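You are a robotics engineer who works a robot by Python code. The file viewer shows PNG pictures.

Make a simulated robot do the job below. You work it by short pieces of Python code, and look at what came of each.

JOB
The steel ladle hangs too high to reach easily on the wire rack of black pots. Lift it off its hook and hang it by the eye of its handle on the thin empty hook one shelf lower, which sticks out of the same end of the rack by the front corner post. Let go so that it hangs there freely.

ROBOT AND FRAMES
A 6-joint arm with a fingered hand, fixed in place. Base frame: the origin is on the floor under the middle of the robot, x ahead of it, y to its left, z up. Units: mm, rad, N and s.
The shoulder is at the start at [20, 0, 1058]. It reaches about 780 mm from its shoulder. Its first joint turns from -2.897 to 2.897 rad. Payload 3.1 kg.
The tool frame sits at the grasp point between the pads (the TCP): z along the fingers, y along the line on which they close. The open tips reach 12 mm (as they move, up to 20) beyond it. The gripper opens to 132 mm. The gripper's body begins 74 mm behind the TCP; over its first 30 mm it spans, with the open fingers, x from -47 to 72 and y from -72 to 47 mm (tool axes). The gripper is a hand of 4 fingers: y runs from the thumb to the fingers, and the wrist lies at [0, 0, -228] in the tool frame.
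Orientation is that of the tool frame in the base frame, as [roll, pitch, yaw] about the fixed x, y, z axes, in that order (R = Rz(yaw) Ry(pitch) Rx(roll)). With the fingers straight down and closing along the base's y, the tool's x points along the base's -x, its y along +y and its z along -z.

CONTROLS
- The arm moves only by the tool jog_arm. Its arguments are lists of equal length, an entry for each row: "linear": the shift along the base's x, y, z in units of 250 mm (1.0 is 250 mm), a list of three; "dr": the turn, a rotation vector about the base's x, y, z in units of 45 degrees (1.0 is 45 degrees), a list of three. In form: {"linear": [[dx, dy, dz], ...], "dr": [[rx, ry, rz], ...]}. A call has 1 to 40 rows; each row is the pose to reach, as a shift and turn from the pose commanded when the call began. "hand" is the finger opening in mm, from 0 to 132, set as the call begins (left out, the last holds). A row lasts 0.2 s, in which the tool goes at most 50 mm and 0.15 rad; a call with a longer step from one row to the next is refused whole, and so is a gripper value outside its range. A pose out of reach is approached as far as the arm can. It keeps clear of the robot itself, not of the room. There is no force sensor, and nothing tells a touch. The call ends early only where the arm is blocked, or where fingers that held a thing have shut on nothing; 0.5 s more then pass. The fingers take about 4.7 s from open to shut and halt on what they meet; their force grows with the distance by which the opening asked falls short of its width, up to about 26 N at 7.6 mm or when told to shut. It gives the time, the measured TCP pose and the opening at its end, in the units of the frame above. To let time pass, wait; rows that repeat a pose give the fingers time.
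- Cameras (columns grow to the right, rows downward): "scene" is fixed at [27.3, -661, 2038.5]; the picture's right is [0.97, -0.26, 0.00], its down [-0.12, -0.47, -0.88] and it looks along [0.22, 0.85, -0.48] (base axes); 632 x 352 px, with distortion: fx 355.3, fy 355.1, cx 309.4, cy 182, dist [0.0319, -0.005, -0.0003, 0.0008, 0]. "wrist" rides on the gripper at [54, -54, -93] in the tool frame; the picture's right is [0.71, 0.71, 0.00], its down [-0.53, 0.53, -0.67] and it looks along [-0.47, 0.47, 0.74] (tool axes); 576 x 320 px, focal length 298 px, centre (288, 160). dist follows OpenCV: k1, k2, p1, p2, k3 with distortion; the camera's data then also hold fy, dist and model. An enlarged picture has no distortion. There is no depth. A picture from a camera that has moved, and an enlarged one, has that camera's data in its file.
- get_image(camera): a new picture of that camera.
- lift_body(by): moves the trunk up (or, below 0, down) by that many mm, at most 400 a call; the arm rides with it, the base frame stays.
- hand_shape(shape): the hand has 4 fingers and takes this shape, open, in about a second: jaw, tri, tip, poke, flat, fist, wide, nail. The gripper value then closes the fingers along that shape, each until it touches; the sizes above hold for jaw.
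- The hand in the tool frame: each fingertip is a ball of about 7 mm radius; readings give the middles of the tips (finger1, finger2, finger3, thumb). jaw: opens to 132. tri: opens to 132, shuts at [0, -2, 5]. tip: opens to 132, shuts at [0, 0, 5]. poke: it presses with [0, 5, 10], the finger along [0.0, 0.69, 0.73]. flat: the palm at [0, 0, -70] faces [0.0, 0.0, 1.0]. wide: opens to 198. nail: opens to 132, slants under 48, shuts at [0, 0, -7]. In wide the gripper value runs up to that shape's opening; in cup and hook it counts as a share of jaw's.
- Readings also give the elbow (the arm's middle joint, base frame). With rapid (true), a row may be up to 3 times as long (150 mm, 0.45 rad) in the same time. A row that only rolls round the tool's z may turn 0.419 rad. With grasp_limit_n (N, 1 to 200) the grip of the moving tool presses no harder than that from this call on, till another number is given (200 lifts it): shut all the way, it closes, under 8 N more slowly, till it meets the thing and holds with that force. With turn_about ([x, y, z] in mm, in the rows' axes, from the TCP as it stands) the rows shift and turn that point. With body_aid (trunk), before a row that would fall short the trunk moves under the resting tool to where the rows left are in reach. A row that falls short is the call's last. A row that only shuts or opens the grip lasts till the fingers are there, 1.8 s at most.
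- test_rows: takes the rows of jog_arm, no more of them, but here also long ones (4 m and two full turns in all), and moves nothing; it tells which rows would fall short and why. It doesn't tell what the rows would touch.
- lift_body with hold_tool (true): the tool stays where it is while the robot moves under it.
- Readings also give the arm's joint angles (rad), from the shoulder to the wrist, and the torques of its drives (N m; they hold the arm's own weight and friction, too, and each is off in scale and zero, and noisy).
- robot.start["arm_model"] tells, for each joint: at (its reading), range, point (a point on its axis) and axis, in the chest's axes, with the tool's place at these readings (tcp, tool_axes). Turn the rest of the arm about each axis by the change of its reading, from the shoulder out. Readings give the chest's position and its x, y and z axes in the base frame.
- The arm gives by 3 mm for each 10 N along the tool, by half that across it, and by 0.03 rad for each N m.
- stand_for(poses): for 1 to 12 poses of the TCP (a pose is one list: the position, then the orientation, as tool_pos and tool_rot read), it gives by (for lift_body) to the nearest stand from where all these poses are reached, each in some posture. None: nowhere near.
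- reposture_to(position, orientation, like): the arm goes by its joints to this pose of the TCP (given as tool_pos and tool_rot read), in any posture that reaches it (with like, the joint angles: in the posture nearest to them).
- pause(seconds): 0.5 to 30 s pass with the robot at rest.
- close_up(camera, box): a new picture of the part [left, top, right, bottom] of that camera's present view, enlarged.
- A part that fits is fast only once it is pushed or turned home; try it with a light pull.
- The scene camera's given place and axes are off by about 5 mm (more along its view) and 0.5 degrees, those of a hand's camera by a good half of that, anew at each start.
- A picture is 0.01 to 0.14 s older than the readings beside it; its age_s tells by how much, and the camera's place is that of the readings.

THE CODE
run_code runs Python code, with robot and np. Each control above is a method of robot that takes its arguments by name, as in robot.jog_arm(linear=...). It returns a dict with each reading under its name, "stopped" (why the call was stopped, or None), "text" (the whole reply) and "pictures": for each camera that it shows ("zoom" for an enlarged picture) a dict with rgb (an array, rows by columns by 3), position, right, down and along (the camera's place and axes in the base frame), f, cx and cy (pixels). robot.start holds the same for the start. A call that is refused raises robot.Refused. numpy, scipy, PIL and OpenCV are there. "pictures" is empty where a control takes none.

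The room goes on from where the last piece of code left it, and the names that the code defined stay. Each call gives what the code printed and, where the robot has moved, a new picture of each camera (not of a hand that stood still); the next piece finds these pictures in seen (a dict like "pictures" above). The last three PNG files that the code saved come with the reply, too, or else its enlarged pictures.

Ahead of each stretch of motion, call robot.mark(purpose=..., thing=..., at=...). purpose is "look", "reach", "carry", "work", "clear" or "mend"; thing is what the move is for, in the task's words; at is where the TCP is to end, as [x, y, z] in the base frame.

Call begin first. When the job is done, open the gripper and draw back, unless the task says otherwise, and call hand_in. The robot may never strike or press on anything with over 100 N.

Request:
begin()

```text
The code runs in /workdir/runs/start0.
t: 0.0
tool_pos: [250.1, 2.2, 1188.1]
tool_rot: [3.142, 0.0, 3.141]
finger_gap: 131.8
shape: jaw
fingertips: [[72.1, 0.4, 4.5], [-0.1, 72.3, 4.8], [-72.1, -0.5, 5.2], [-0.7, -73.3, 4.9]]
joint angles: [-0.009, -0.23, 0.0, 1.614, 0.0, 1.758, -1.562]
joint torques: [-0.13, -2.95, -0.03, -3.75, -0.04, 0.0, 0.0]
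elbow: [-6.4, -0.5, 1329.8]
trunk travel left (down, up): [-182.0, 203.0]
chest position: [0.3, 0.7, 1057.5]
chest axes: [[1.0, 0.0, -0.0004], [0.0, 1.0, -0.0007], [0.0004, 0.0007, 1.0]]
at 0 s; pictures: scene, wrist
```

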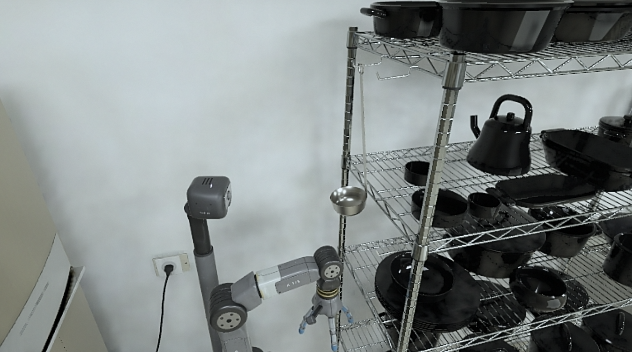

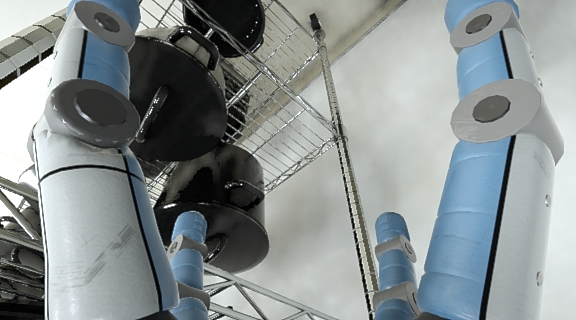

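```python
from PIL import Image
import json
print({k:v for k,v in robot.start.items() if k not in('pictures','text')})
def sv(p,name):
    Image.fromarray(np.asarray(p['rgb']).astype(np.uint8)).save(name)
def zoom(cam,box,name):
    r=robot.close_up(camera=cam,box=box); p=r['pictures']['zoom']; sv(p,name); print(name,p['rgb'].shape,{k:v for k,v in p.items() if k!='rgb'}); return p
z1=zoom('scene',[300,10,480,240],'z1.png')
z2=zoom('scene',[335,40,435,100],'z2.png')
z3=zoom('scene',[340,170,460,280],'z3.png')
```

```text
{'stopped': None, 't': 0.0, 'tool_pos': [250.1, 2.2, 1188.1], 'tool_rot': [3.142, 0.0, 3.141], 'finger_gap': 131.8, 'shape': 'jaw', 'fingertips': [[72.1, 0.4, 4.5], [-0.1, 72.3, 4.8], [-72.1, -0.5, 5.2], [-0.7, -73.3, 4.9]], 'joint angles': [-0.009, -0.23, 0.0, 1.614, 0.0, 1.758, -1.562], 'joint torques': [-0.13, -2.95, -0.03, -3.75, -0.04, 0.0, 0.0], 'elbow': [-6.4, -0.5, 1329.8], 'trunk travel left (down, up)': [-182.0, 203.0], 'chest position': [0.3, 0.7, 1057.5], 'chest axes': [[1.0, 0.0, -0.0004], [0.0, 1.0, -0.0007], [0.0004, 0.0007, 1.0]], 'arm_model': {'at': [-0.00803, -0.23108, 0.0, 1.6146, 0.0, 1.7579, -1.56277], 'range': [[-2.86234, 2.86234], [-1.46608, 2.05949], [0.0, 0.0], [0.03491, 2.56563], [-2.86234, 2.86234], [-2.00713, 2.00713], [-3.00197, 3.00197]], 'point': [[19.6, -0.7, -150.4], [19.6, -0.8, 0.7], [0.7, -1.0, 80.9], [-10.7, -1.2, 275.8], [68.0, -0.6, 324.9], [248.6, 0.8, 359.2], [248.6, 0.8, 289.2]], 'axis': [[0.0004, 0.0007, -1.0], [-0.008, 1.0, 0.0007], [0.0, 0.0, 0.0], [-0.008, 1.0, 0.0007], [0.9824, 0.0077, 0.1866], [-0.008, 1.0, 0.0007], [0.0005, 0.0007, -1.0]], 'slides': [False, False, False, False, False, False, False], 'tcp': [248.7, 0.9, 131.3], 'tool_axes': [[-1.0, 0.0001, -0.0005], [0.0001, 1.0, 0.0007], [0.0005, 0.0007, -1.0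]]}}
z1.png (351, 632, 3) {'position': array([  27.3, -661. , 2038.5]), 'right': array([ 0.9668, -0.2557,  0.    ]), 'down': array([-0.1232, -0.4657, -0.8763]), 'along': array([ 0.224 ,  0.8472, -0.4817]), 'f': 545.3, 'cx': 193.3, 'cy': 262.0, 'age_s': 0.039}
z2.png (351, 632, 3) {'position': array([  27.3, -661. , 2038.5]), 'right': array([ 0.9668, -0.2557,  0.    ]), 'down': array([-0.1232, -0.4657, -0.8763]), 'along': array([ 0.224 ,  0.8472, -0.4817]), 'f': 2086.6, 'cx': -125.1, 'cy': 829.8, 'age_s': 0.039}
z3.png (351, 632, 3) {'position': array([  27.3, -661. , 2038.5]), 'right': array([ 0.9668, -0.2557,  0.    ]), 'down': array([-0.1232, -0.4657, -0.8763]), 'along': array([ 0.224 ,  0.8472, -0.4817]), 'f': 1135.6, 'cx': 28.1, 'cy': 38.4, 'age_s': 0.039}
at 0 s; pictures: z1.png, z2.png, z3.png
```

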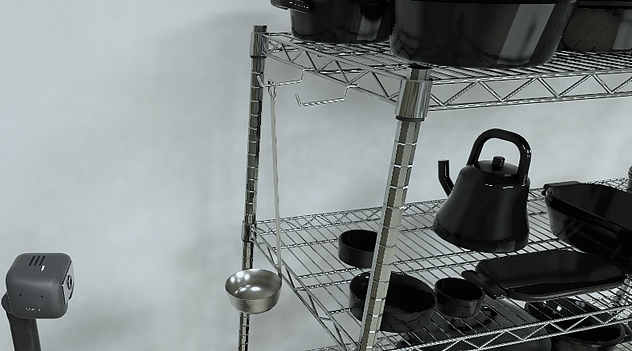

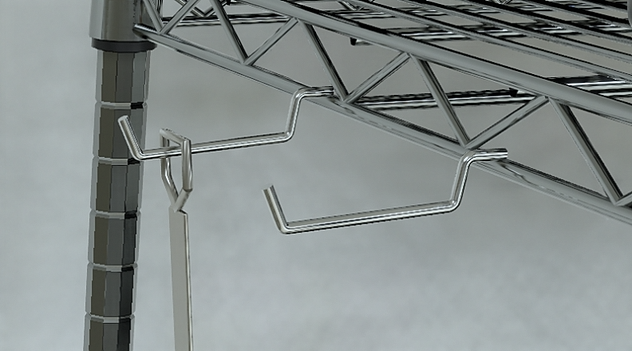

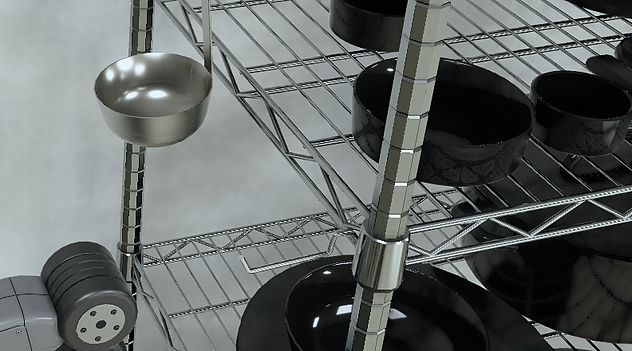

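```python
z4=zoom('scene',[365,235,425,269],'z4.png')
z5=zoom('scene',[343,55,388,85],'z5.png')
z6=zoom('scene',[315,170,395,220],'z6.png')
print({k:v for k,v in robot.start['pictures']['scene'].items() if k!='rgb'})
print({k:v for k,v in robot.start['pictures']['wrist'].items() if k!='rgb'})
```

```text
z4.png (351, 632, 3) {'position': array([  27.3, -661. , 2038.5]), 'right': array([ 0.9668, -0.2557,  0.    ]), 'down': array([-0.1232, -0.4657, -0.8763]), 'along': array([ 0.224 ,  0.8472, -0.4817]), 'f': 3668.0, 'cx': -564.0, 'cy': -545.0, 'age_s': 0.039}
z5.png (351, 632, 3) {'position': array([  27.3, -661. , 2038.5]), 'right': array([ 0.9668, -0.2557,  0.    ]), 'down': array([-0.1232, -0.4657, -0.8763]), 'along': array([ 0.224 ,  0.8472, -0.4817]), 'f': 4173.3, 'cx': -339.9, 'cy': 1485.6, 'age_s': 0.039}
z6.png (351, 632, 3) {'position': array([  27.3, -661. , 2038.5]), 'right': array([ 0.9668, -0.2557,  0.    ]), 'down': array([-0.1232, -0.4657, -0.8763]), 'along': array([ 0.224 ,  0.8472, -0.4817]), 'f': 2491.6, 'cx': -3.1, 'cy': 84.2, 'age_s': 0.039}
{'position': array([  27.3, -661. , 2038.5]), 'right': array([ 0.9668, -0.2557,  0.    ]), 'down': array([-0.1232, -0.4657, -0.8763]), 'along': array([ 0.224 ,  0.8472, -0.4817]), 'f': 355.3, 'cx': 309.4, 'cy': 182.0, 'fy': 355.1, 'dist': array([ 0.0319, -0.005 , -0.0003,  0.0008,  0.    ]), 'model': 'radial', 'age_s': 0.039}
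{'position': array([ 196.3,  -49.9, 1279.8]), 'right': array([-0.708 ,  0.7062,  0.    ]), 'down': array([0.5263, 0.5276, 0.6668]), 'along': array([ 0.4709,  0.472 , -0.7452]), 'f': 298.1, 'cx': 288.0, 'cy': 160.0, 'age_s': 0.045}
at 0 s; pictures: z4.png, z5.png, z6.png
```

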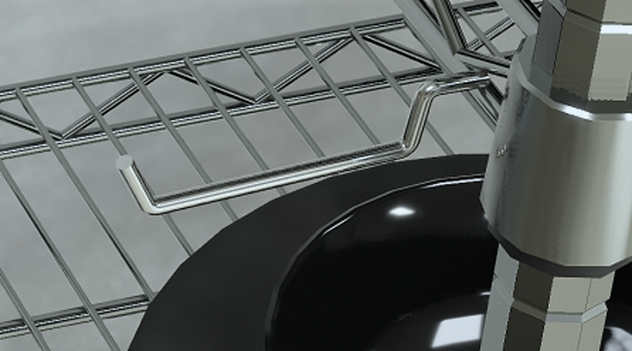

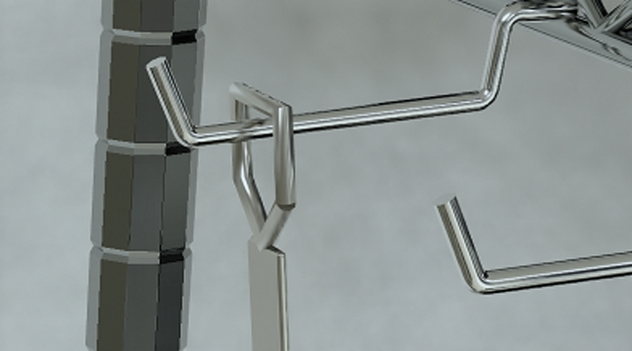

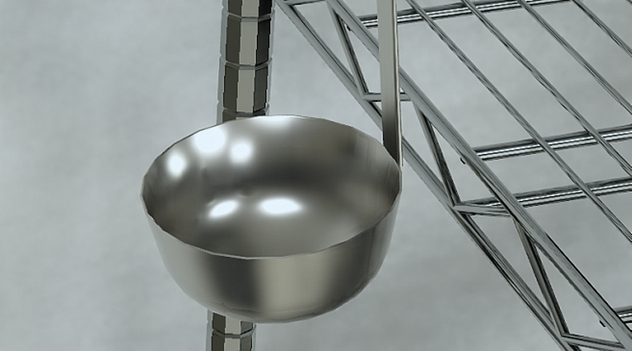

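```python
import cv2
S=robot.start['pictures']['scene']; W0=robot.start['pictures']['wrist']
def ray(p,u,v):
    if 'dist' in p and p['dist'] is not None:
        K=np.array([[p['f'],0,p['cx']],[0,p.get('fy',p['f']),p['cy']],[0,0,1]])
        x,y=cv2.undistortPoints(np.array([[[u,v]]],float),K,np.array(p['dist'])).ravel()
    else: x=(u-p['cx'])/p['f']; y=(v-p['cy'])/p['f']
    d=np.array(p['along'])+x*np.array(p['right'])+y*np.array(p['down'])
    return np.array(p['position'],float), d/np.linalg.norm(d)
def proj(p,X):
    d=np.asarray(X,float)-p['position']; z=d@p['along']; x=d@p['right']/z; y=d@p['down']/z
    if 'dist' in p:
        k1,k2,p1,p2,k3=p['dist']; r=x*x+y*y; s=1+k1*r+k2*r*r
        x,y=x*s+2*p1*x*y+p2*(r+2*x*x), y*s+p1*(r+2*y*y)+2*p2*x*y
    return np.stack([p['cx']+p['f']*x,p['cy']+p.get('fy',p['f'])*y],-1)
def tri(*rays):
    A=np.zeros((3,3));b=np.zeros(3)
    for o,d in rays:
        M=np.eye(3)-np.outer(d,d);A+=M;b+=M@o
    X=np.linalg.solve(A,b)
    return X,[round(float(np.linalg.norm(np.cross(X-o,d))),1) for o,d in rays]
def up(p,name,s=2):
    im=Image.fromarray(np.asarray(p['rgb']).astype(np.uint8)); im.resize((im.width*s,im.height*s),Image.LANCZOS).save(name)
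up(S,'S.png',3); up(W0,'W.png',3)
```

```text
at 0 s; pictures: S.png, W.png
```

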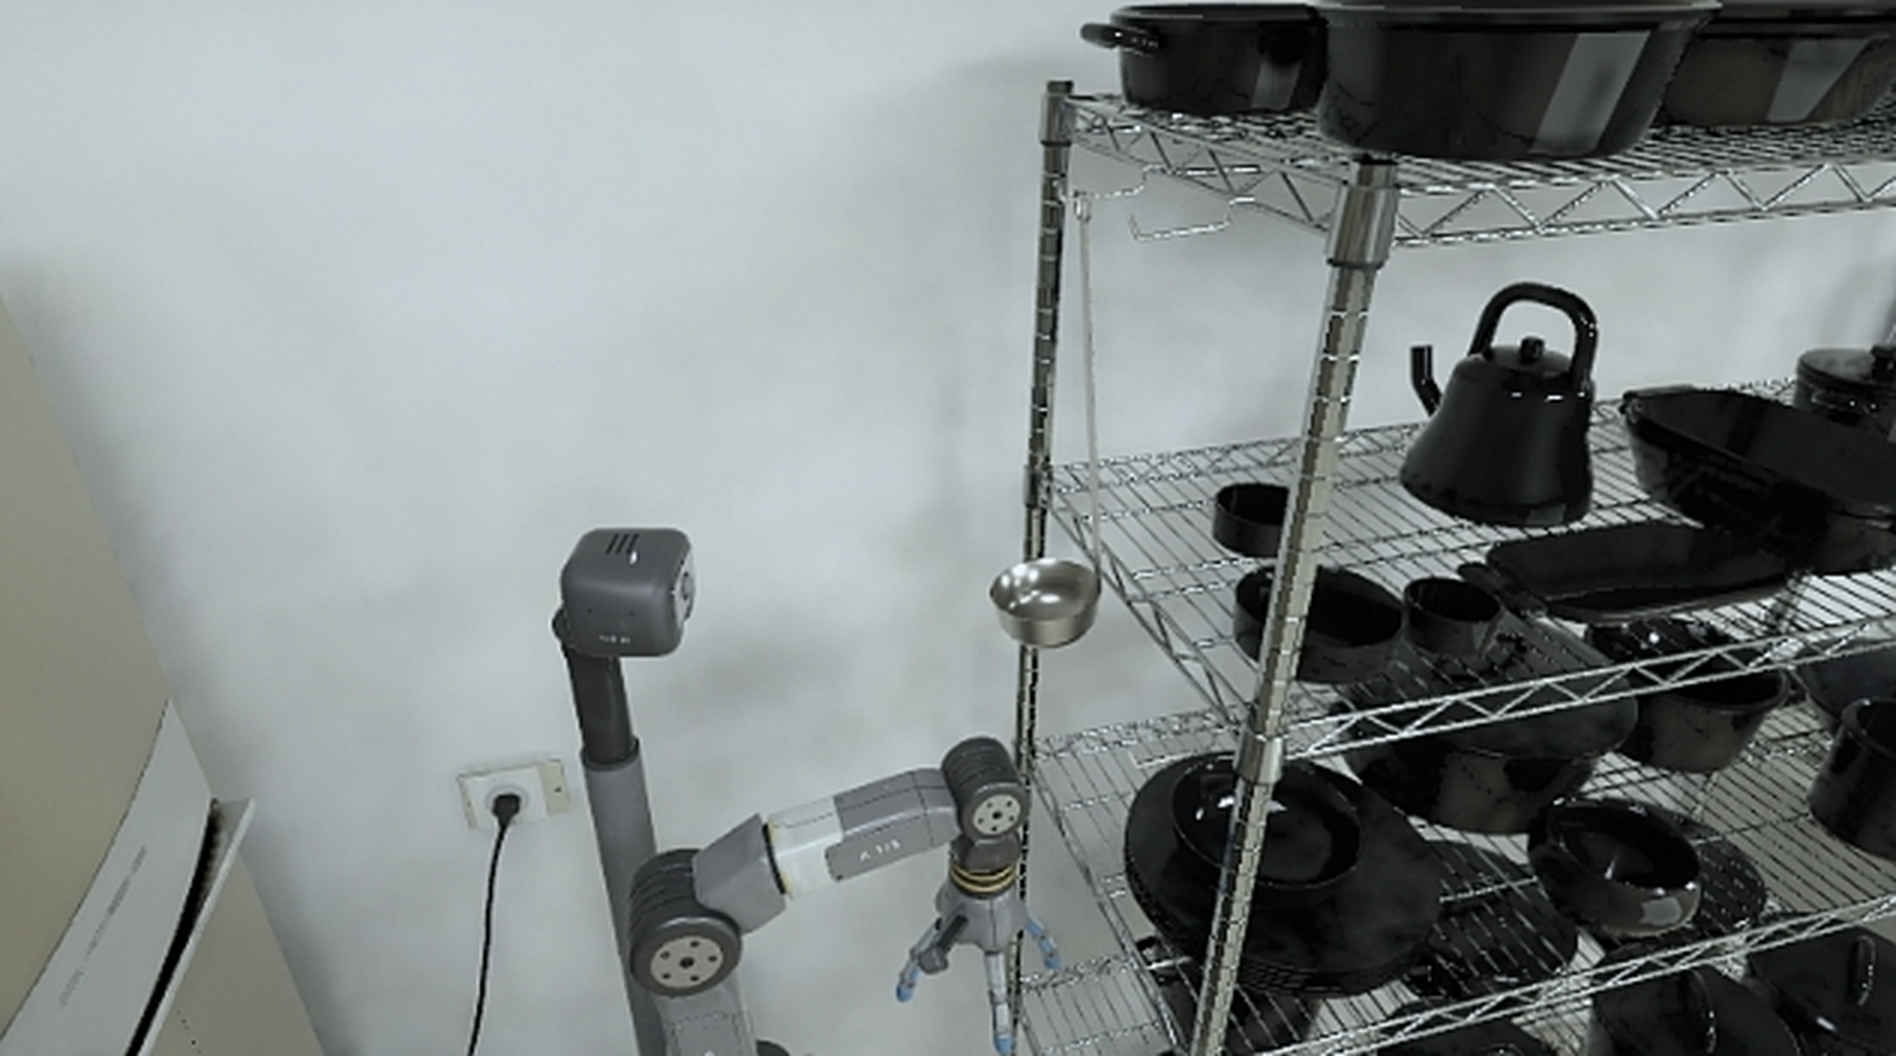

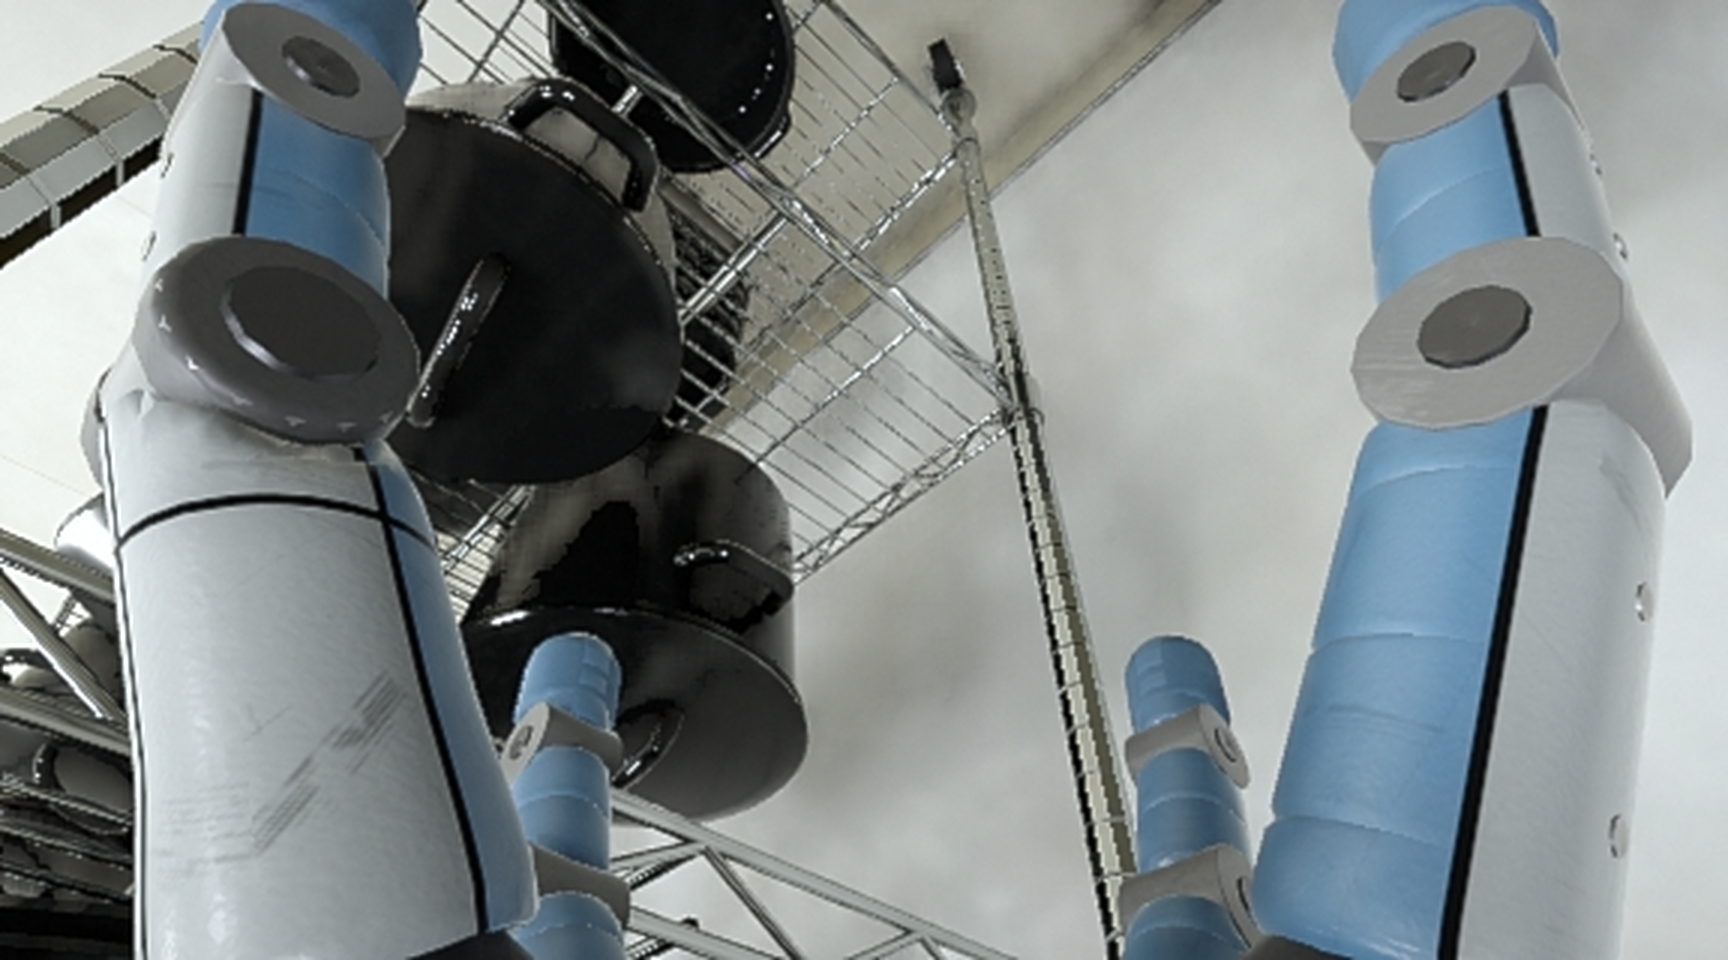

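```python
def r3(p,u,v): return ray(p,(u+.5)/3-.5,(v+.5)/3-.5)
def az(r): return np.degrees(np.arctan2(r[1][1],r[1][0]))
def atz(r,z): o,d=r; return o+d*(z-o[2])/d[2]
np.set_printoptions(precision=3,suppress=True)
for uv in [(1056,150),(1037,490),(1028,670)]: print('rear S',az(r3(S,*uv)))
for uv in [(938,42),(1020,400),(1105,840)]: print('rear W',az(r3(W0,*uv)))
for uv in [(1360,240),(1310,490),(1260,760),(1210,1040)]: print('front S',az(r3(S,*uv)))
for uv in [(0,195),(150,115)]: print('front W',az(r3(W0,*uv)))
print(atz(r3(W0,938,42),0))
def x2(a,b):
    (o1,d1),(o2,d2)=a,b
    t=np.linalg.solve(np.c_[d1[:2],-d2[:2]],(o2-o1)[:2]); return o1+t[0]*d1,o2+t[1]*d2
print(x2(r3(S,1037,490),r3(W0,1020,400)))
print(x2(r3(S,1260,760),r3(W0,0,195)))
print(x2(r3(S,1056,140),r3(W0,1020,400)))
print(x2(r3(S,1357,260),r3(W0,0,195)))
```

```text
rear S 68.79318668811284
rear S 68.79687886539769
rear S 68.75268934978568
rear W 60.24008073127156
rear W 61.19853700564789
rear W 60.59591832947196
front S 53.626104227196464
front S 53.67636831912144
front S 53.599850352418066
front S 53.47535371983739
front W -21.038774767236795
front W -20.583727762969275
[380.961 273.061   0.   ]
(array([ 427.52 ,  370.662, 1508.387]), array([427.52 , 370.662, 659.977]))
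(array([ 415.642, -134.268, 1526.881]), array([ 415.642, -134.268, 1066.888]))
(array([ 425.793,  367.52 , 1884.595]), array([425.793, 367.52 , 664.608]))
(array([ 415.838, -134.343, 1888.641]), array([ 415.838, -134.343, 1066.698]))
at 0 s; pictures: none, as the robot has not moved
```

```python
print(tri(r3(S,1016,1005),r3(W0,1020,400)))
for uv in [(1056,110),(1037,485),(1026,765),(1016,1005)]: print(x2(r3(S,*uv),r3(W0,1020,400))[0])
for uv in [(938,42),(955,105),(1020,400)]: print(x2(r3(S,1037,485),r3(W0,*uv))[1])
a=zoom('scene',[290,230,440,352],'a.png')
b=zoom('wrist',[260,0,400,160],'b.png')
c=zoom('wrist',[0,0,150,110],'c.png')
```

```text
(array([469.167, 447.341, 536.134]), [6.8, 6.8])
[ 420.005  356.994 1912.697]
[ 426.399  368.623 1515.784]
[ 445.844  403.991 1073.046]
[463.51  436.123 541.102]
[ 407.029  318.651 -180.661]
[421.115 354.992 -12.784]
[426.399 368.623 662.982]
a.png (351, 632, 3) {'position': array([  27.3, -661. , 2038.5]), 'right': array([ 0.967, -0.256,  0.   ]), 'down': array([-0.123, -0.466, -0.876]), 'along': array([ 0.224,  0.847, -0.482]), 'f': 1029.2, 'cx': 156.0, 'cy': -138.5, 'age_s': 0.039}
b.png (320, 576, 3) {'position': array([ 196.3,  -49.9, 1279.8]), 'right': array([-0.708,  0.706,  0.   ]), 'down': array([0.526, 0.528, 0.667]), 'along': array([ 0.471,  0.472, -0.745]), 'f': 596.1, 'cx': 204.0, 'cy': 320.0, 'age_s': 0.045}
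c.png (320, 576, 3) {'position': array([ 196.3,  -49.9, 1279.8]), 'right': array([-0.708,  0.706,  0.   ]), 'down': array([0.526, 0.528, 0.667]), 'along': array([ 0.471,  0.472, -0.745]), 'f': 867.1, 'cx': 837.8, 'cy': 465.5, 'age_s': 0.045}
at 0 s; pictures: a.png, b.png, c.png
```

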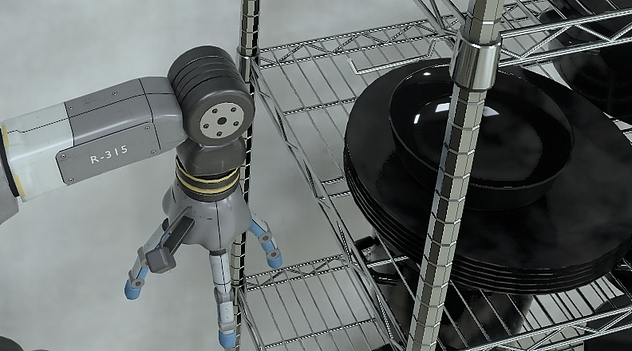

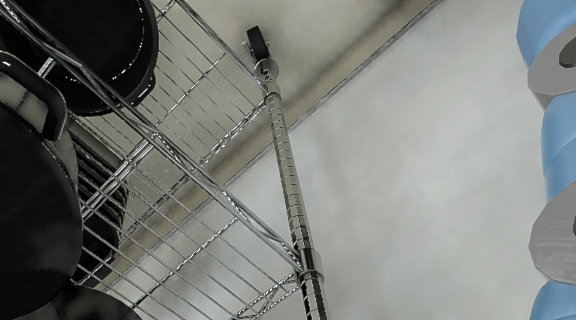

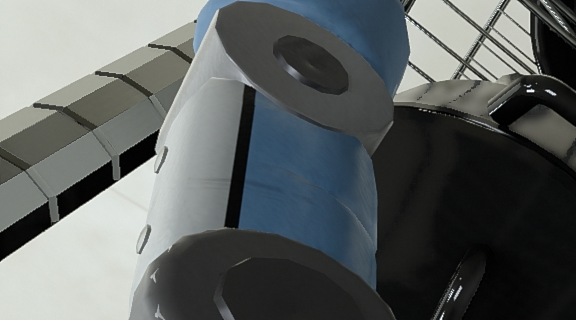

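```python
d1=zoom('scene',[335,15,485,100],'d1.png')
d2=zoom('scene',[320,145,400,190],'d2.png')
d3=zoom('scene',[370,225,450,270],'d3.png')
```

```text
d1.png (351, 632, 3) {'position': array([  27.3, -661. , 2038.5]), 'right': array([ 0.967, -0.256,  0.   ]), 'down': array([-0.123, -0.466, -0.876]), 'along': array([ 0.224,  0.847, -0.482]), 'f': 1473.6, 'cx': -97.2, 'cy': 687.8, 'age_s': 0.039}
d2.png (351, 632, 3) {'position': array([  27.3, -661. , 2038.5]), 'right': array([ 0.967, -0.256,  0.   ]), 'down': array([-0.123, -0.466, -0.876]), 'along': array([ 0.224,  0.847, -0.482]), 'f': 2774.5, 'cx': -78.3, 'cy': 288.6, 'age_s': 0.039}
d3.png (351, 632, 3) {'position': array([  27.3, -661. , 2038.5]), 'right': array([ 0.967, -0.256,  0.   ]), 'down': array([-0.123, -0.466, -0.876]), 'along': array([ 0.224,  0.847, -0.482]), 'f': 2774.5, 'cx': -465.4, 'cy': -334.5, 'age_s': 0.039}
at 0 s; pictures: d1.png, d2.png, d3.png
```

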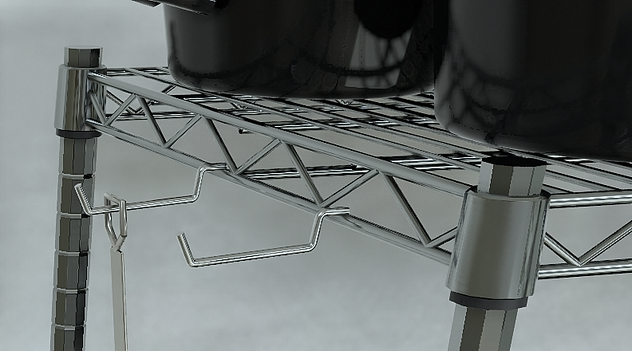

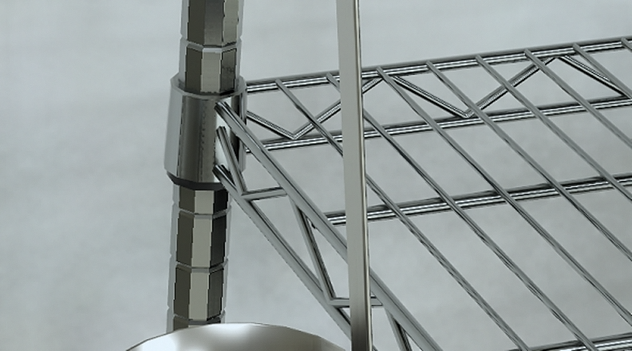

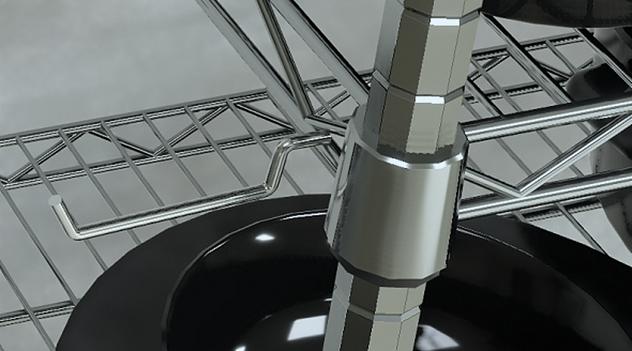

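```python
def atx(r,x): o,d=r; return o+d*(x-o[0])/d[0]
def aty(r,y): o,d=r; return o+d*(y-o[1])/d[1]
# direction of the end rail (2nd shelf lower wire) and long rails
A=atz(ray(d2,222,178),1510);B=atz(ray(d3,300,125),1510);print(A,B,np.degrees(np.arctan2(*(A-B)[[1,0]])))
A=atz(ray(d2,250,87),1540);B=atz(ray(d2,625,44),1540);print(A,B,np.degrees(np.arctan2(*(B-A)[[1,0]])))
A=atz(r3(S,1290,727),1540);B=atz(r3(S,1890,608),1540);print(A,B,np.degrees(np.arctan2(*(B-A)[[1,0]])))
# post widths
for p,u0,u1,v,X in [(z5,95,197,140,(415,341,1845)),(d3,372,470,60,(416,-134,1570))]:
    print('dia',(u1-u0)/p['f']*((np.array(X)-p['position'])@p['along']))
for XR in (405,415):
    print('XR',XR)
    rootU=atx(ray(z2,333,92),XR); print('rootU',rootU)
    for n,uv in dict(tip=(156,63),bend=(189,138),back=(487,101),eyetop=(262,97),eyebot=(264,246)).items(): print(n,aty(ray(z5,*uv),rootU[1]))
    for n,uv in dict(hbot=(393,160),rimL=(141,195),bottom=(270,320)).items(): print(n,aty(ray(z6,*uv),rootU[1]))
    r2=atx(ray(z2,506,154),XR); print('root2',r2,[aty(ray(z2,*uv),r2[1]) for uv in [(268,188),(284,229),(454,206)]])
    rootL=atx(ray(z4,490,80),XR); print('rootL',rootL)
    for n,uv in dict(tip=(124,161),bend=(152,207),back=(407,151)).items(): print(n,aty(ray(z4,*uv),rootL[1]))
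```

```text
[ 421.874  330.409 1510.   ] [ 423.831  -71.201 1510.   ] 90.27923995385065
[ 441.519  353.565 1540.   ] [ 618.842  353.932 1540.   ] 0.11872122566957086
[ 446.365 -119.962 1540.   ] [1030.254 -101.492 1540.   ] 1.811832478251064
dia 25.14861411832363
dia 26.816913209587312
XR 405
rootU [ 405.      91.326 1903.224]
tip [ 321.022   91.326 1897.387]
bend [ 328.417   91.326 1883.592]
back [ 388.366   91.326 1887.437]
eyetop [ 342.509   91.326 1890.319]
eyebot [ 344.954   91.326 1862.887]
hbot [ 382.344   91.326 1555.84 ]
rimL [ 281.661   91.326 1555.918]
bottom [ 336.257   91.326 1490.459]
root2 [ 405.     -35.912 1904.148] [array([ 321.865,  -35.912, 1897.752]), array([ 328.731,  -35.912, 1884.513]), array([ 388.611,  -35.912, 1888.468])]
rootL [ 405.    -115.545 1542.814]
tip [ 320.649 -115.545 1538.579]
bend [ 328.441 -115.545 1524.487]
back [ 387.617 -115.545 1527.112]
XR 415
rootU [ 415.     111.245 1899.643]
tip [ 328.799  111.245 1893.651]
bend [ 336.39   111.245 1879.491]
back [ 397.926  111.245 1883.437]
eyetop [ 350.855  111.245 1886.395]
eyebot [ 353.364  111.245 1858.237]
hbot [ 391.745  111.245 1543.061]
rimL [ 288.395  111.245 1543.142]
bottom [ 344.437  111.245 1475.949]
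root2 [ 415.     -19.362 1900.591] [array([ 329.664,  -19.362, 1894.025]), array([ 336.712,  -19.362, 1880.437]), array([ 398.177,  -19.362, 1884.496])]
rootL [ 415.    -101.103 1529.691]
tip [ 328.415 -101.103 1525.343]
bend [ 336.414 -101.103 1510.878]
back [ 397.157 -101.103 1513.573]
at 0 s; pictures: none, as the robot has not moved
```

```python
from scipy.spatial.transform import Rotation as Rot, Slerp
from scipy.optimize import least_squares
print('wrist face',atx(ray(a,219,120),250), 'head', aty(r3(S,628,590),0), aty(r3(S,688,595),0), aty(r3(S,612,760),0))
print(proj(a,[250,2,1416]),proj(a,[250,-71,1183]),proj(a,[322,2,1183]),proj(a,[178,2,1183]))
M=robot.start['arm_model']
def fk(q,chest=(0.3,0.7,1057.5),full=False):
    R=np.eye(3);t=np.zeros(3);pts=[]
    for i in range(7):
        p=np.array(M['point'][i]);ax=np.array(M['axis'][i])
        pts.append(R@p+t+chest)
        Ri=Rot.from_rotvec(ax*(q[i]-M['at'][i])).as_matrix()
        t=t+R@(p-Ri@p);R=R@Ri
    P=R@np.array(M['tcp'])+t+chest; RR=R@np.array(M['tool_axes']).T
    return (P,RR,pts) if full else (P,RR)
def ik(P,R,q0,chest):
    idx=[0,1,3,4,5,6]
    def f(x):
        q=np.zeros(7);q[idx]=x;p,r=fk(q,chest)
        return np.r_[(p-P)/200,Rot.from_matrix(r@R.T).as_rotvec(),1e-3*(x-np.array(q0)[idx])]
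    s=least_squares(f,np.array(q0)[idx]);q=np.zeros(7);q[idx]=s.x;return q,np.linalg.norm(s.fun[:6])
def Rg(pitch_up=7,yaw=0):
    z=np.array([1.,0,0]); c=np.array([0,0,-1.])  # camera direction = (x-y)/sqrt2
    e=np.cross(z,c)  # (x+y)/sqrt2
    R=np.c_[(c+e)/2**.5,(e-c)/2**.5,z]
    return Rot.from_euler('z',yaw,degrees=True).as_matrix()@Rot.from_euler('y',-pitch_up,degrees=True).as_matrix()@R
RG=Rg(); print(RG,np.linalg.det(RG))
R0=Rot.from_euler('xyz',robot.start['tool_rot']).as_matrix()
rv=Rot.from_matrix(RG@R0.T).as_rotvec();print(rv,np.linalg.norm(rv))
ch=np.array([0.3,0.7,1257.5]);q=np.array(robot.start['joint angles'])
P0=np.array([250,2,1388.]);P1=np.array([305,105,1780.]);C1=np.array([215,-10,1520.]);C2=np.array([270,50,1720.])
for s in np.linspace(0,1,13):
    P=(1-s)**3*P0+3*s*(1-s)**2*C1+3*s*s*(1-s)*C2+s**3*P1;R=Rot.from_rotvec(rv*s).as_matrix()@R0
    q,e=ik(P,R,q,ch);print(P.round(),(P-228*R[:,2]).round(),q.round(2),round(e,4))
for P,cz in [([360,105,1788],1257),([360,105,1800],1257),([310,105,1810],1257),([310,50,1700],1257),([310,-20,1650],1257),([310,-105,1630],1257),([310,-105,1440],1057),([365,-105,1420],1057)]:
    q,e=ik(np.array(P),RG,q,np.array([0,0,cz]));print(P,q.round(2),round(e,4))
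eul=lambda R:list(Rot.from_matrix(R).as_euler('xyz'))
print(robot.stand_for(poses=[[305,105,1780]+eul(RG),[360,105,1810]+eul(RG)])['text'])
print(robot.stand_for(poses=[[305,-105,1440]+eul(RG),[365,-105,1420]+eul(RG)])['text'])
```

```text
wrist face [ 250.     -30.097 1418.883] head [ -12.084    0.    1659.011] [  27.24     0.    1648.834] [ -42.273    0.    1515.947]
[207.692  97.844] [224.957 340.319] [270.21  261.984] [131.655 292.927]
[[ 0.086 -0.086  0.993]
 [ 0.707  0.707  0.   ]
 [-0.702  0.702  0.122]] 0.9999999999999996
[ 0.661 -1.596 -0.584] 1.8239183809808543
[ 250.    2. 1388.] [ 250.    2. 1616.] [-0.01 -0.23  0.    1.61 -0.    1.75 -1.56] 0.0
[ 243.    0. 1422.] [ 213.  -11. 1648.] [ 0.06 -0.31  0.    1.56  0.06  1.76 -1.56] 0.0
[ 239.    2. 1459.] [ 179.  -20. 1677.] [ 0.12 -0.37  0.    1.48  0.13  1.77 -1.55] 0.0
[ 239.    5. 1496.] [ 148.  -24. 1704.] [ 0.18 -0.39  0.    1.37  0.21  1.78 -1.52] 0.0
[ 241.   11. 1535.] [ 122.  -25. 1726.] [ 0.23 -0.4   0.    1.26  0.28  1.76 -1.47] 0.0
[ 245.   19. 1573.] [ 100.  -20. 1745.] [ 0.24 -0.4   0.    1.15  0.33  1.73 -1.39] 0.0
[ 251.   28. 1611.] [  83.  -12. 1760.] [ 0.18 -0.39  0.    1.05  0.31  1.67 -1.27] 0.0
[ 259.   39. 1647.] [  71.   -0. 1770.] [-0.01 -0.38  0.    0.96  0.16  1.56 -1.1 ] 0.0
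[ 267.   51. 1681.] [  63.   15. 1776.] [-0.35 -0.36  0.    0.91 -0.17  1.46 -0.87] 0.0
[ 277.   64. 1712.] [  60.   34. 1777.] [-0.71 -0.34  0.    0.89 -0.56  1.39 -0.63] 0.0
[ 286.   77. 1739.] [  62.   56. 1773.] [-0.92 -0.31  0.    0.9  -0.85  1.32 -0.45] 0.0
[ 296.   91. 1762.] [  68.   79. 1765.] [-1.02 -0.29  0.    0.95 -1.07  1.23 -0.27] 0.0
[ 305.  105. 1780.] [  79.  105. 1752.] [-1.06 -0.27  0.    1.02 -1.27  1.14 -0.07] 0.0
[360, 105, 1788] [-0.75 -0.11  0.    0.83 -0.96  0.96 -0.21] 0.0
[360, 105, 1800] [-0.75 -0.03  0.    0.66 -0.92  1.02 -0.3 ] 0.0
[310, 105, 1810] [-1.03 -0.08  0.    0.63 -1.15  1.19 -0.28] 0.0
[310, 50, 1700] [-0.67 -0.61  0.    1.63 -1.11  0.76  0.09] 0.0
[310, -20, 1650] [ 0.29 -0.76  0.    1.9   0.78  0.41 -1.49] 0.0
[310, -105, 1630] [ 1.02 -0.61  0.    1.93  1.55  1.   -2.13] 0.0
[310, -105, 1440] [ 1.02 -0.6   0.    1.88  1.53  1.01 -2.09] 0.0
[365, -105, 1420] [ 0.72 -0.5   0.    1.91  1.57  0.71 -2.24] 0.0
by: None
by: -100.0
at 0 s; pictures: scene, wrist
```

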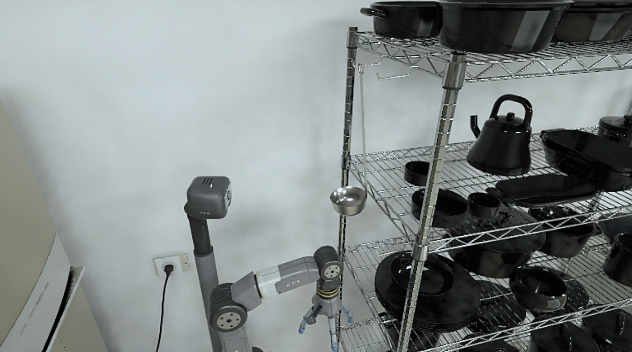

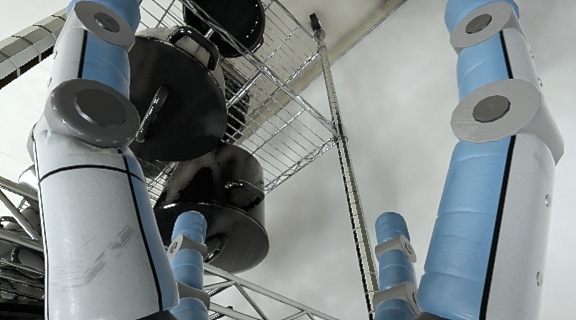

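```python
for z in (1800,1770,1740,1700,1660):
    print(z,[(x,pu,robot.stand_for(poses=[[x,105,z]+eul(Rg(pu))])['by']) for x in (365,335,305) for pu in (7,20)])
def rows(Ps,Rs,Pc,Rc):
    return dict(linear=[list((np.array(P)-Pc)/250) for P in Ps],dr=[list(Rot.from_matrix(R@Rc.T).as_rotvec()/(np.pi/4)) for R in Rs])
Pc=np.array(robot.start['tool_pos']);Rc=R0
for P in ([305,105,1580],[360,105,1610],[360,105,1580],[310,0,1500],[310,-105,1440],[365,-105,1420]):
    print(P,robot.test_rows(**rows([P],[RG],Pc,Rc))['text'])
e1=zoom('scene',[150,165,350,352],'e1.png')
```

```text
1800 [(365, 7, None), (365, 20, 200.0), (335, 7, None), (335, 20, 200.0), (305, 7, None), (305, 20, 200.0)]
1770 [(365, 7, 200.0), (365, 20, 200.0), (335, 7, 200.0), (335, 20, 200.0), (305, 7, 200.0), (305, 20, 200.0)]
1740 [(365, 7, 200.0), (365, 20, 200.0), (335, 7, 200.0), (335, 20, 200.0), (305, 7, 200.0), (305, 20, 200.0)]
1700 [(365, 7, 200.0), (365, 20, 200.0), (335, 7, 200.0), (335, 20, 200.0), (305, 7, 200.0), (305, 20, 200.0)]
1660 [(365, 7, 200.0), (365, 20, 200.0), (335, 7, 200.0), (335, 20, 200.0), (305, 7, 200.0), (305, 20, 100.0)]
[305, 105, 1580] every row is in reach
fingertips at the last pose, as now bent (base frame): [[315.0, 156.0, 1531.0], [303.0, 156.0, 1632.0], [303.0, 54.0, 1632.0], [315.0, 53.0, 1530.0]]
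[360, 105, 1610] every row is in reach
fingertips at the last pose, as now bent (base frame): [[370.0, 156.0, 1561.0], [358.0, 156.0, 1662.0], [358.0, 54.0, 1662.0], [370.0, 53.0, 1560.0]]
[360, 105, 1580] every row is in reach
fingertips at the last pose, as now bent (base frame): [[370.0, 156.0, 1531.0], [358.0, 156.0, 1632.0], [358.0, 54.0, 1632.0], [370.0, 53.0, 1530.0]]
[310, 0, 1500] every row is in reach
fingertips at the last pose, as now bent (base frame): [[320.0, 51.0, 1451.0], [308.0, 51.0, 1552.0], [308.0, -51.0, 1552.0], [320.0, -52.0, 1450.0]]
[310, -105, 1440] would fall short: row 1 (row 1: the arm would meet the robot's body; short by 164.0 mm and 1.065 rad; the last pose is in reach with the trunk moved by -100.0 mm; with body_aid the robot looks for a place from which the rows are in reach)
fingertips at the last pose, as now bent (base frame): [[320.0, -54.0, 1391.0], [308.0, -54.0, 1492.0], [308.0, -156.0, 1492.0], [320.0, -157.0, 1390.0]]
[365, -105, 1420] would fall short: row 1 (row 1: the arm would meet the robot's body; short by 136.0 mm and 0.89 rad; the last pose is in reach with the trunk moved by -50.0 mm; with body_aid the robot looks for a place from which the rows are in reach)
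fingertips at the last pose, as now bent (base frame): [[375.0, -54.0, 1371.0], [363.0, -54.0, 1472.0], [363.0, -156.0, 1472.0], [375.0, -157.0, 1370.0]]
e1.png (351, 632, 3) {'position': array([  27.3, -661. , 2038.5]), 'right': array([ 0.967, -0.256,  0.   ]), 'down': array([-0.123, -0.466, -0.876]), 'along': array([ 0.224,  0.847, -0.482]), 'f': 671.2, 'cx': 427.4, 'cy': 32.0, 'age_s': 0.039}
at 0 s; pictures: scene, wrist, e1.png
```

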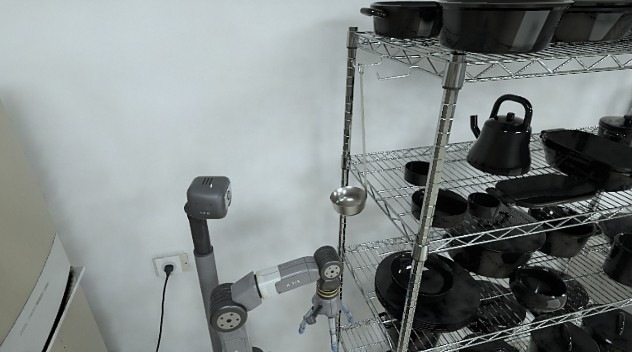

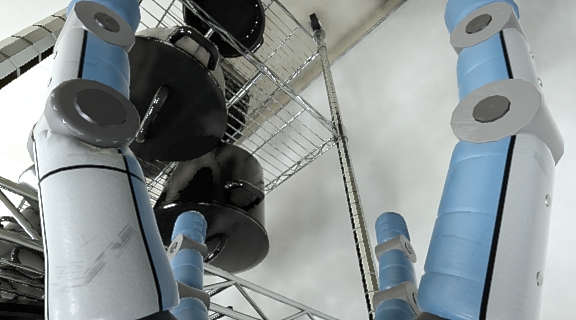

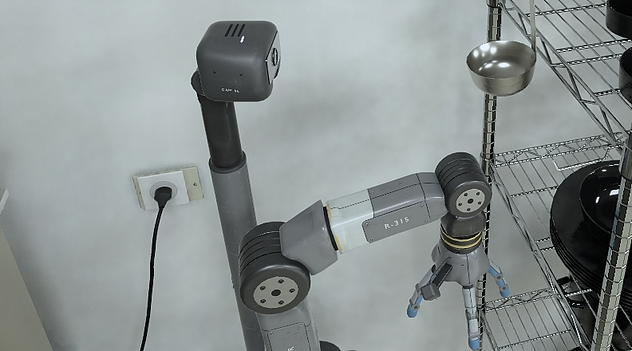

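```python
robot.mark(purpose='reach',thing='steel ladle',at=[295,105,1758])
r=robot.lift_body(by=200);print(r['text'])
def cur(r): return np.array(r['tool_pos']),Rot.from_euler('xyz',r['tool_rot']).as_matrix()
Pc,Rc=cur(r)
RG=Rg(10)
rv=Rot.from_matrix(RG@Rc.T).as_rotvec()
def bez(P0,C1,C2,P1,s): return (1-s)**3*np.array(P0)+3*s*(1-s)**2*np.array(C1)+3*s*s*(1-s)*np.array(C2)+s**3*np.array(P1)
def ease(n):
    t=np.linspace(0,1,n+1)[1:]; return 0.5*t+0.5*(3*t*t-2*t**3)
ss=ease(18)
Ps=[bez(Pc,[215,-10,1520],[260,60,1710],[295,105,1758],s) for s in ss];Rs=[Rot.from_rotvec(rv*s).as_matrix()@Rc for s in ss]
rw=rows(Ps,Rs,Pc,Rc)
print(robot.test_rows(**rw)['text'])
```

```text
t: 3.0
tool_pos: [248.4, 2.8, 1385.9]
tool_rot: [-3.14, 0.0, 3.141]
finger_gap: 131.8
shape: jaw
fingertips: [[72.1, 0.4, 4.5], [-0.1, 72.3, 4.8], [-72.1, -0.5, 5.2], [-0.7, -73.3, 4.9]]
joint angles: [-0.009, -0.234, 0.0, 1.623, 0.0, 1.752, -1.562]
joint torques: [-0.16, -2.38, -0.04, -3.93, -0.04, 0.05, -0.01]
elbow: [-13.0, -0.4, 1529.5]
trunk travel left (down, up): [-382.0, 3.0]
chest position: [-0.2, 1.1, 1257.7]
chest axes: [[1.0, 0.0, -0.0004], [0.0, 1.0, -0.0008], [0.0004, 0.0008, 1.0]]
every row is in reach
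fingertips at the last pose, as now bent (base frame): [[310.0, 155.0, 1711.0], [292.0, 155.0, 1811.0], [292.0, 53.0, 1811.0], [310.0, 52.0, 1710.0]]
at 3 s; pictures: scene, wrist
```

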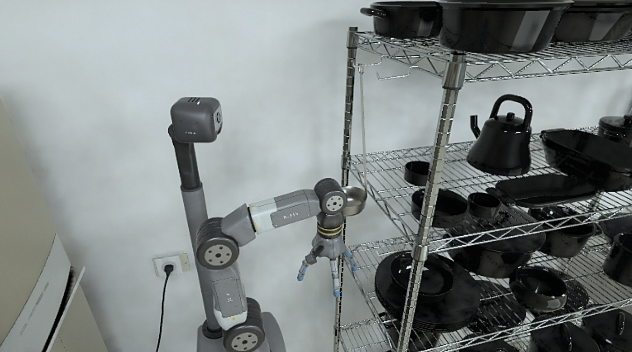

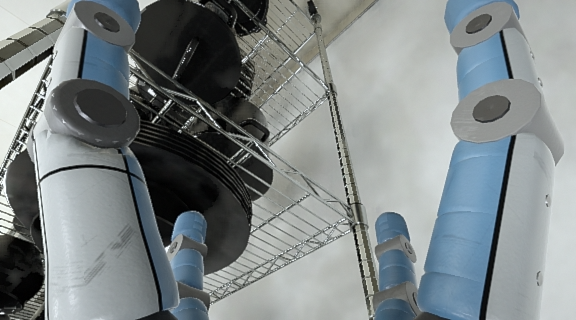

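```python
W1=seen['wrist'];S1=seen['scene'];r1=r
print(tri(ray(W1,358,223),ray(a,247,68)))
print(tri(ray(W1,331,87),ray(b,310,268)))
f1=zoom('scene',[285,230,375,305],'f1.png')
for i,(P,R) in enumerate(zip(Ps,Rs)):
    rad=max(47,73-14*0.2*i)
    pts=[P+R@np.array([rr*c,rr*s,z]) for c,s in[(1,0),(0,1),(-1,0),(0,-1)] for rr,z in [(rad,5),(rad,-20),(rad,-50),(35,-80)]]
    db=min(np.linalg.norm(p-np.array([335,100,1535]))-55-10 for p in pts); dh=min(np.linalg.norm(p-np.array([325,-105,1530]))-10 for p in pts)
    print(i,P.round(),round(db),round(dh))
```

```text
(array([ 392.166,  289.64 , 1194.514]), [8.7, 8.7])
(array([379.807, 287.983, 787.482]), [0.2, 0.2])
f1.png (351, 632, 3) {'position': array([  27.3, -661. , 2038.5]), 'right': array([ 0.967, -0.256,  0.   ]), 'down': array([-0.123, -0.466, -0.876]), 'along': array([ 0.224,  0.847, -0.482]), 'f': 1670.3, 'cx': 219.3, 'cy': -225.4, 'age_s': 0.049}
0 [ 245.    2. 1399.] 61 111
1 [ 242.    1. 1416.] 55 107
2 [ 240.    2. 1436.] 51 97
3 [ 238.    3. 1460.] 49 94
4 [ 237.    6. 1486.] 40 96
5 [ 237.   10. 1515.] 30 100
6 [ 239.   16. 1544.] 29 104
7 [ 242.   24. 1574.] 38 110
8 [ 246.   32. 1604.] 54 123
9 [ 251.   42. 1633.] 63 141
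10 [ 257.   51. 1659.] 66 160
11 [ 264.   61. 1683.] 74 179
12 [ 270.   71. 1704.] 85 197
13 [ 276.   80. 1721.] 97 213
14 [ 282.   88. 1735.] 108 228
15 [ 287.   95. 1745.] 118 239
16 [ 292.  101. 1753.] 126 248
17 [ 295.  105. 1758.] 130 255
at 3 s; pictures: f1.png
```

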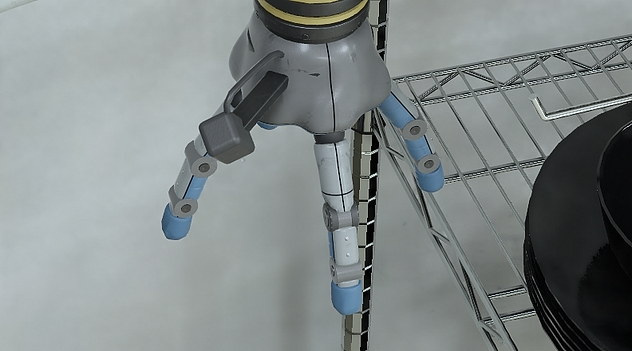

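```python
g1=zoom('wrist',[280,0,390,120],'g1.png')
g2=zoom('wrist',[0,10,110,100],'g2.png')
g3=zoom('wrist',[100,40,400,250],'g3.png')
for t in r1['fingertips']: print(proj(f1,Pc+Rc@np.array(t)))
print(proj(f1,W1['position']))
for t in r1['fingertips']: print(proj(W1,Pc+Rc@np.array(t)))
```

```text
g1.png (320, 576, 3) {'position': array([ 196.6,  -50.3, 1479.2]), 'right': array([-0.708,  0.707, -0.001]), 'down': array([0.526, 0.528, 0.667]), 'along': array([ 0.472,  0.471, -0.745]), 'f': 794.8, 'cx': 162.7, 'cy': 426.7, 'age_s': 0.021}
g2.png (320, 576, 3) {'position': array([ 196.6,  -50.3, 1479.2]), 'right': array([-0.708,  0.707, -0.001]), 'down': array([0.526, 0.528, 0.667]), 'along': array([ 0.472,  0.471, -0.745]), 'f': 1059.8, 'cx': 1024.0, 'cy': 533.3, 'age_s': 0.021}
g3.png (320, 576, 3) {'position': array([ 196.6,  -50.3, 1479.2]), 'right': array([-0.708,  0.707, -0.001]), 'down': array([0.526, 0.528, 0.667]), 'along': array([ 0.472,  0.471, -0.745]), 'f': 454.2, 'cx': 345.9, 'cy': 182.9, 'age_s': 0.021}
[172.097 228.715]
[262.629 122.404]
[420.69  183.901]
[341.509 302.235]
[234.537 148.982]
[464.05   -0.464]
[386.717 213.185]
[191.962 211.75 ]
[114.809  -3.725]
at 3 s; pictures: g1.png, g2.png, g3.png
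```

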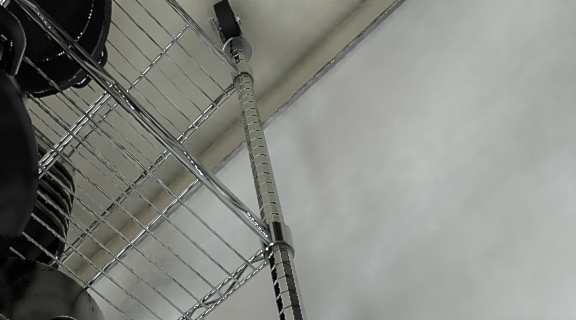

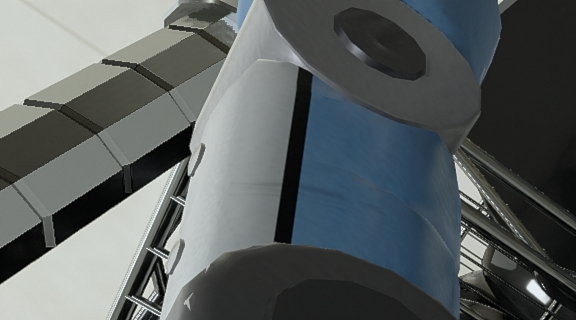

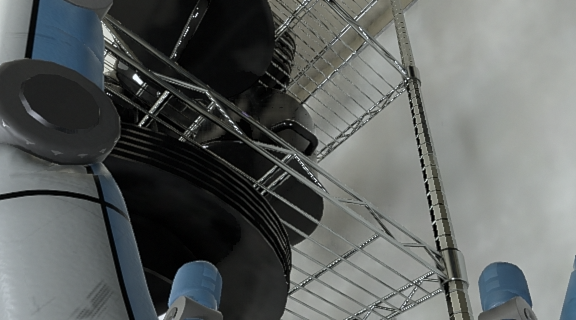

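```python
def planeN(p,u1,u2):
    o,d1_=ray(p,*u1);_,d2_=ray(p,*u2);n=np.cross(d1_,d2_);return o,n/np.linalg.norm(n)
A=atz(ray(g3,107,47),1200);B=atz(ray(g3,440,277),1200);print('W1 top wire',A,B)
A=atz(ray(g3,107,20),1170);B=atz(ray(g3,440,255),1170);print('W1 low wire',A,B)
A=atz(r3(W0,0,545),1170);B=atz(r3(W0,1000,952),1170);print('W0 low wire',A,B)
A=atz(r3(W0,0,700),1200);B=atz(r3(W0,720,950),1200);print('W0 top wire',A,B)
def tanel(r): d=r[1]; return d[2]/np.hypot(d[0],d[1])
print('front grooves W1',[ (round(az(ray(g2,*uv)),1),round(tanel(ray(g2,*uv)),3)) for uv in [(20,188),(96,135),(165,90)]])
print('front edges W1',[round(az(ray(g2,*uv)),1) for uv in [(0,110),(165,27),(0,283),(185,160)]])
print('front edges W0',[round(az(ray(c,*uv)),1) for uv in [(0,120),(190,25),(0,260),(150,165)]])
print('front S edges',[round(az(ray(d3,*uv)),2) for uv in [(385,0),(482,0),(326,345),(413,345)]])
print('front grooves S',[ (round(az(ray(d3,*uv)),1),round(tanel(ray(d3,*uv)),4)) for uv in [(431,21),(417,99)]])
print('rear grooves S',[ (round(az(ray(z5,*uv)),1),round(tanel(ray(z5,*uv)),4)) for uv in [(152,34),(146,146),(141,256)]])
print('rear S edges',[round(az(ray(z5,*uv)),2) for uv in [(98,90),(202,90),(89,290),(188,290)]])
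print('collar',tri(ray(g1,278,238),ray(b,310,268)),tri(ray(g1,237,47),ray(b,266,69)),tri(ray(g1,226,18),ray(b,258,44)))
```

```text
W1 top wire [ 399.664  -67.451 1200.   ] [ 396.248  284.121 1200.   ]
W1 low wire [ 402.594  -78.387 1170.   ] [ 394.212  288.983 1170.   ]
W0 low wire [ 384.164  -77.182 1170.   ] [ 374.984  188.772 1170.   ]
W0 top wire [ 372.461  -61.126 1200.   ] [ 370.162   78.057 1200.   ]
front grooves W1 [(np.float64(-20.8), np.float64(-0.925)), (np.float64(-21.1), np.float64(-1.038)), (np.float64(-21.3), np.float64(-1.155))]
front edges W1 [np.float64(-24.0), np.float64(-24.0), np.float64(-18.0), np.float64(-17.9)]
front edges W0 [np.float64(-24.0), np.float64(-23.8), np.float64(-18.0), np.float64(-17.7)]
front S edges [np.float64(54.65), np.float64(52.54), np.float64(54.58), np.float64(52.53)]
front grooves S [(np.float64(53.6), np.float64(-0.6778)), (np.float64(53.5), np.float64(-0.7178))]
rear grooves S [(np.float64(68.7), np.float64(-0.1684)), (np.float64(68.7), np.float64(-0.1932)), (np.float64(68.7), np.float64(-0.2181))]
rear S edges [np.float64(69.41), np.float64(68.05), np.float64(69.4), np.float64(68.08)]
collar (array([391.093, 308.136, 757.915]), [0.6, 0.6]) (array([389.927, 306.79 , 148.081]), [0.1, 0.1]) (array([376.506, 270.11 , 121.664]), [1.1, 1.1])
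at 3 s; pictures: none, as the robot has not moved
```

```python
r=robot.jog_arm(**rw,hand=80);print(r['text']);r2_=r
Pcmd,Rcmd=Ps[-1].copy(),Rs[-1].copy()
h1=zoom('scene',[300,45,420,150],'h1.png')
h2=zoom('wrist',[228,130,348,260],'h2.png')
```

```text
t: 7.8
tool_pos: [294.4, 103.9, 1760.5]
tool_rot: [1.331, 0.769, 1.404]
finger_gap: 80.2
shape: jaw
fingertips: [[46.1, -0.1, 6.3], [0.2, 46.1, 6.1], [-45.8, 0.5, 5.5], [0.0, -46.7, 5.3]]
joint angles: [-1.117, -0.393, 0.0, 1.276, -1.41, 1.112, 0.101]
joint torques: [0.25, -0.32, 0.0, -3.16, -0.49, -0.55, -0.07]
elbow: [-13.9, -69.3, 1523.6]
joints allow a turn about the tool's z of: [2.793, -2.967]
trunk travel left (down, up): [-382.0, 3.0]
chest position: [-0.4, 1.0, 1257.5]
chest axes: [[1.0, 0.0, -0.0002], [0.0, 1.0, -0.0007], [0.0002, 0.0007, 1.0]]
h1.png (351, 632, 3) {'position': array([  27.3, -661. , 2038.5]), 'right': array([ 0.967, -0.256,  0.   ]), 'down': array([-0.123, -0.466, -0.876]), 'along': array([ 0.224,  0.847, -0.482]), 'f': 1192.8, 'cx': 146.7, 'cy': 458.0, 'age_s': 0.05}
h2.png (320, 576, 3) {'position': array([ 216.5,  103.5, 1668.7]), 'right': array([-0.001,  1.   ,  0.001]), 'down': array([-0.785, -0.001,  0.619]), 'along': array([0.619, 0.   , 0.785]), 'f': 733.7, 'cx': 288.0, 'cy': 73.8, 'age_s': 0.022}
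at 8 s; pictures: scene, wrist, h1.png, h2.png
```

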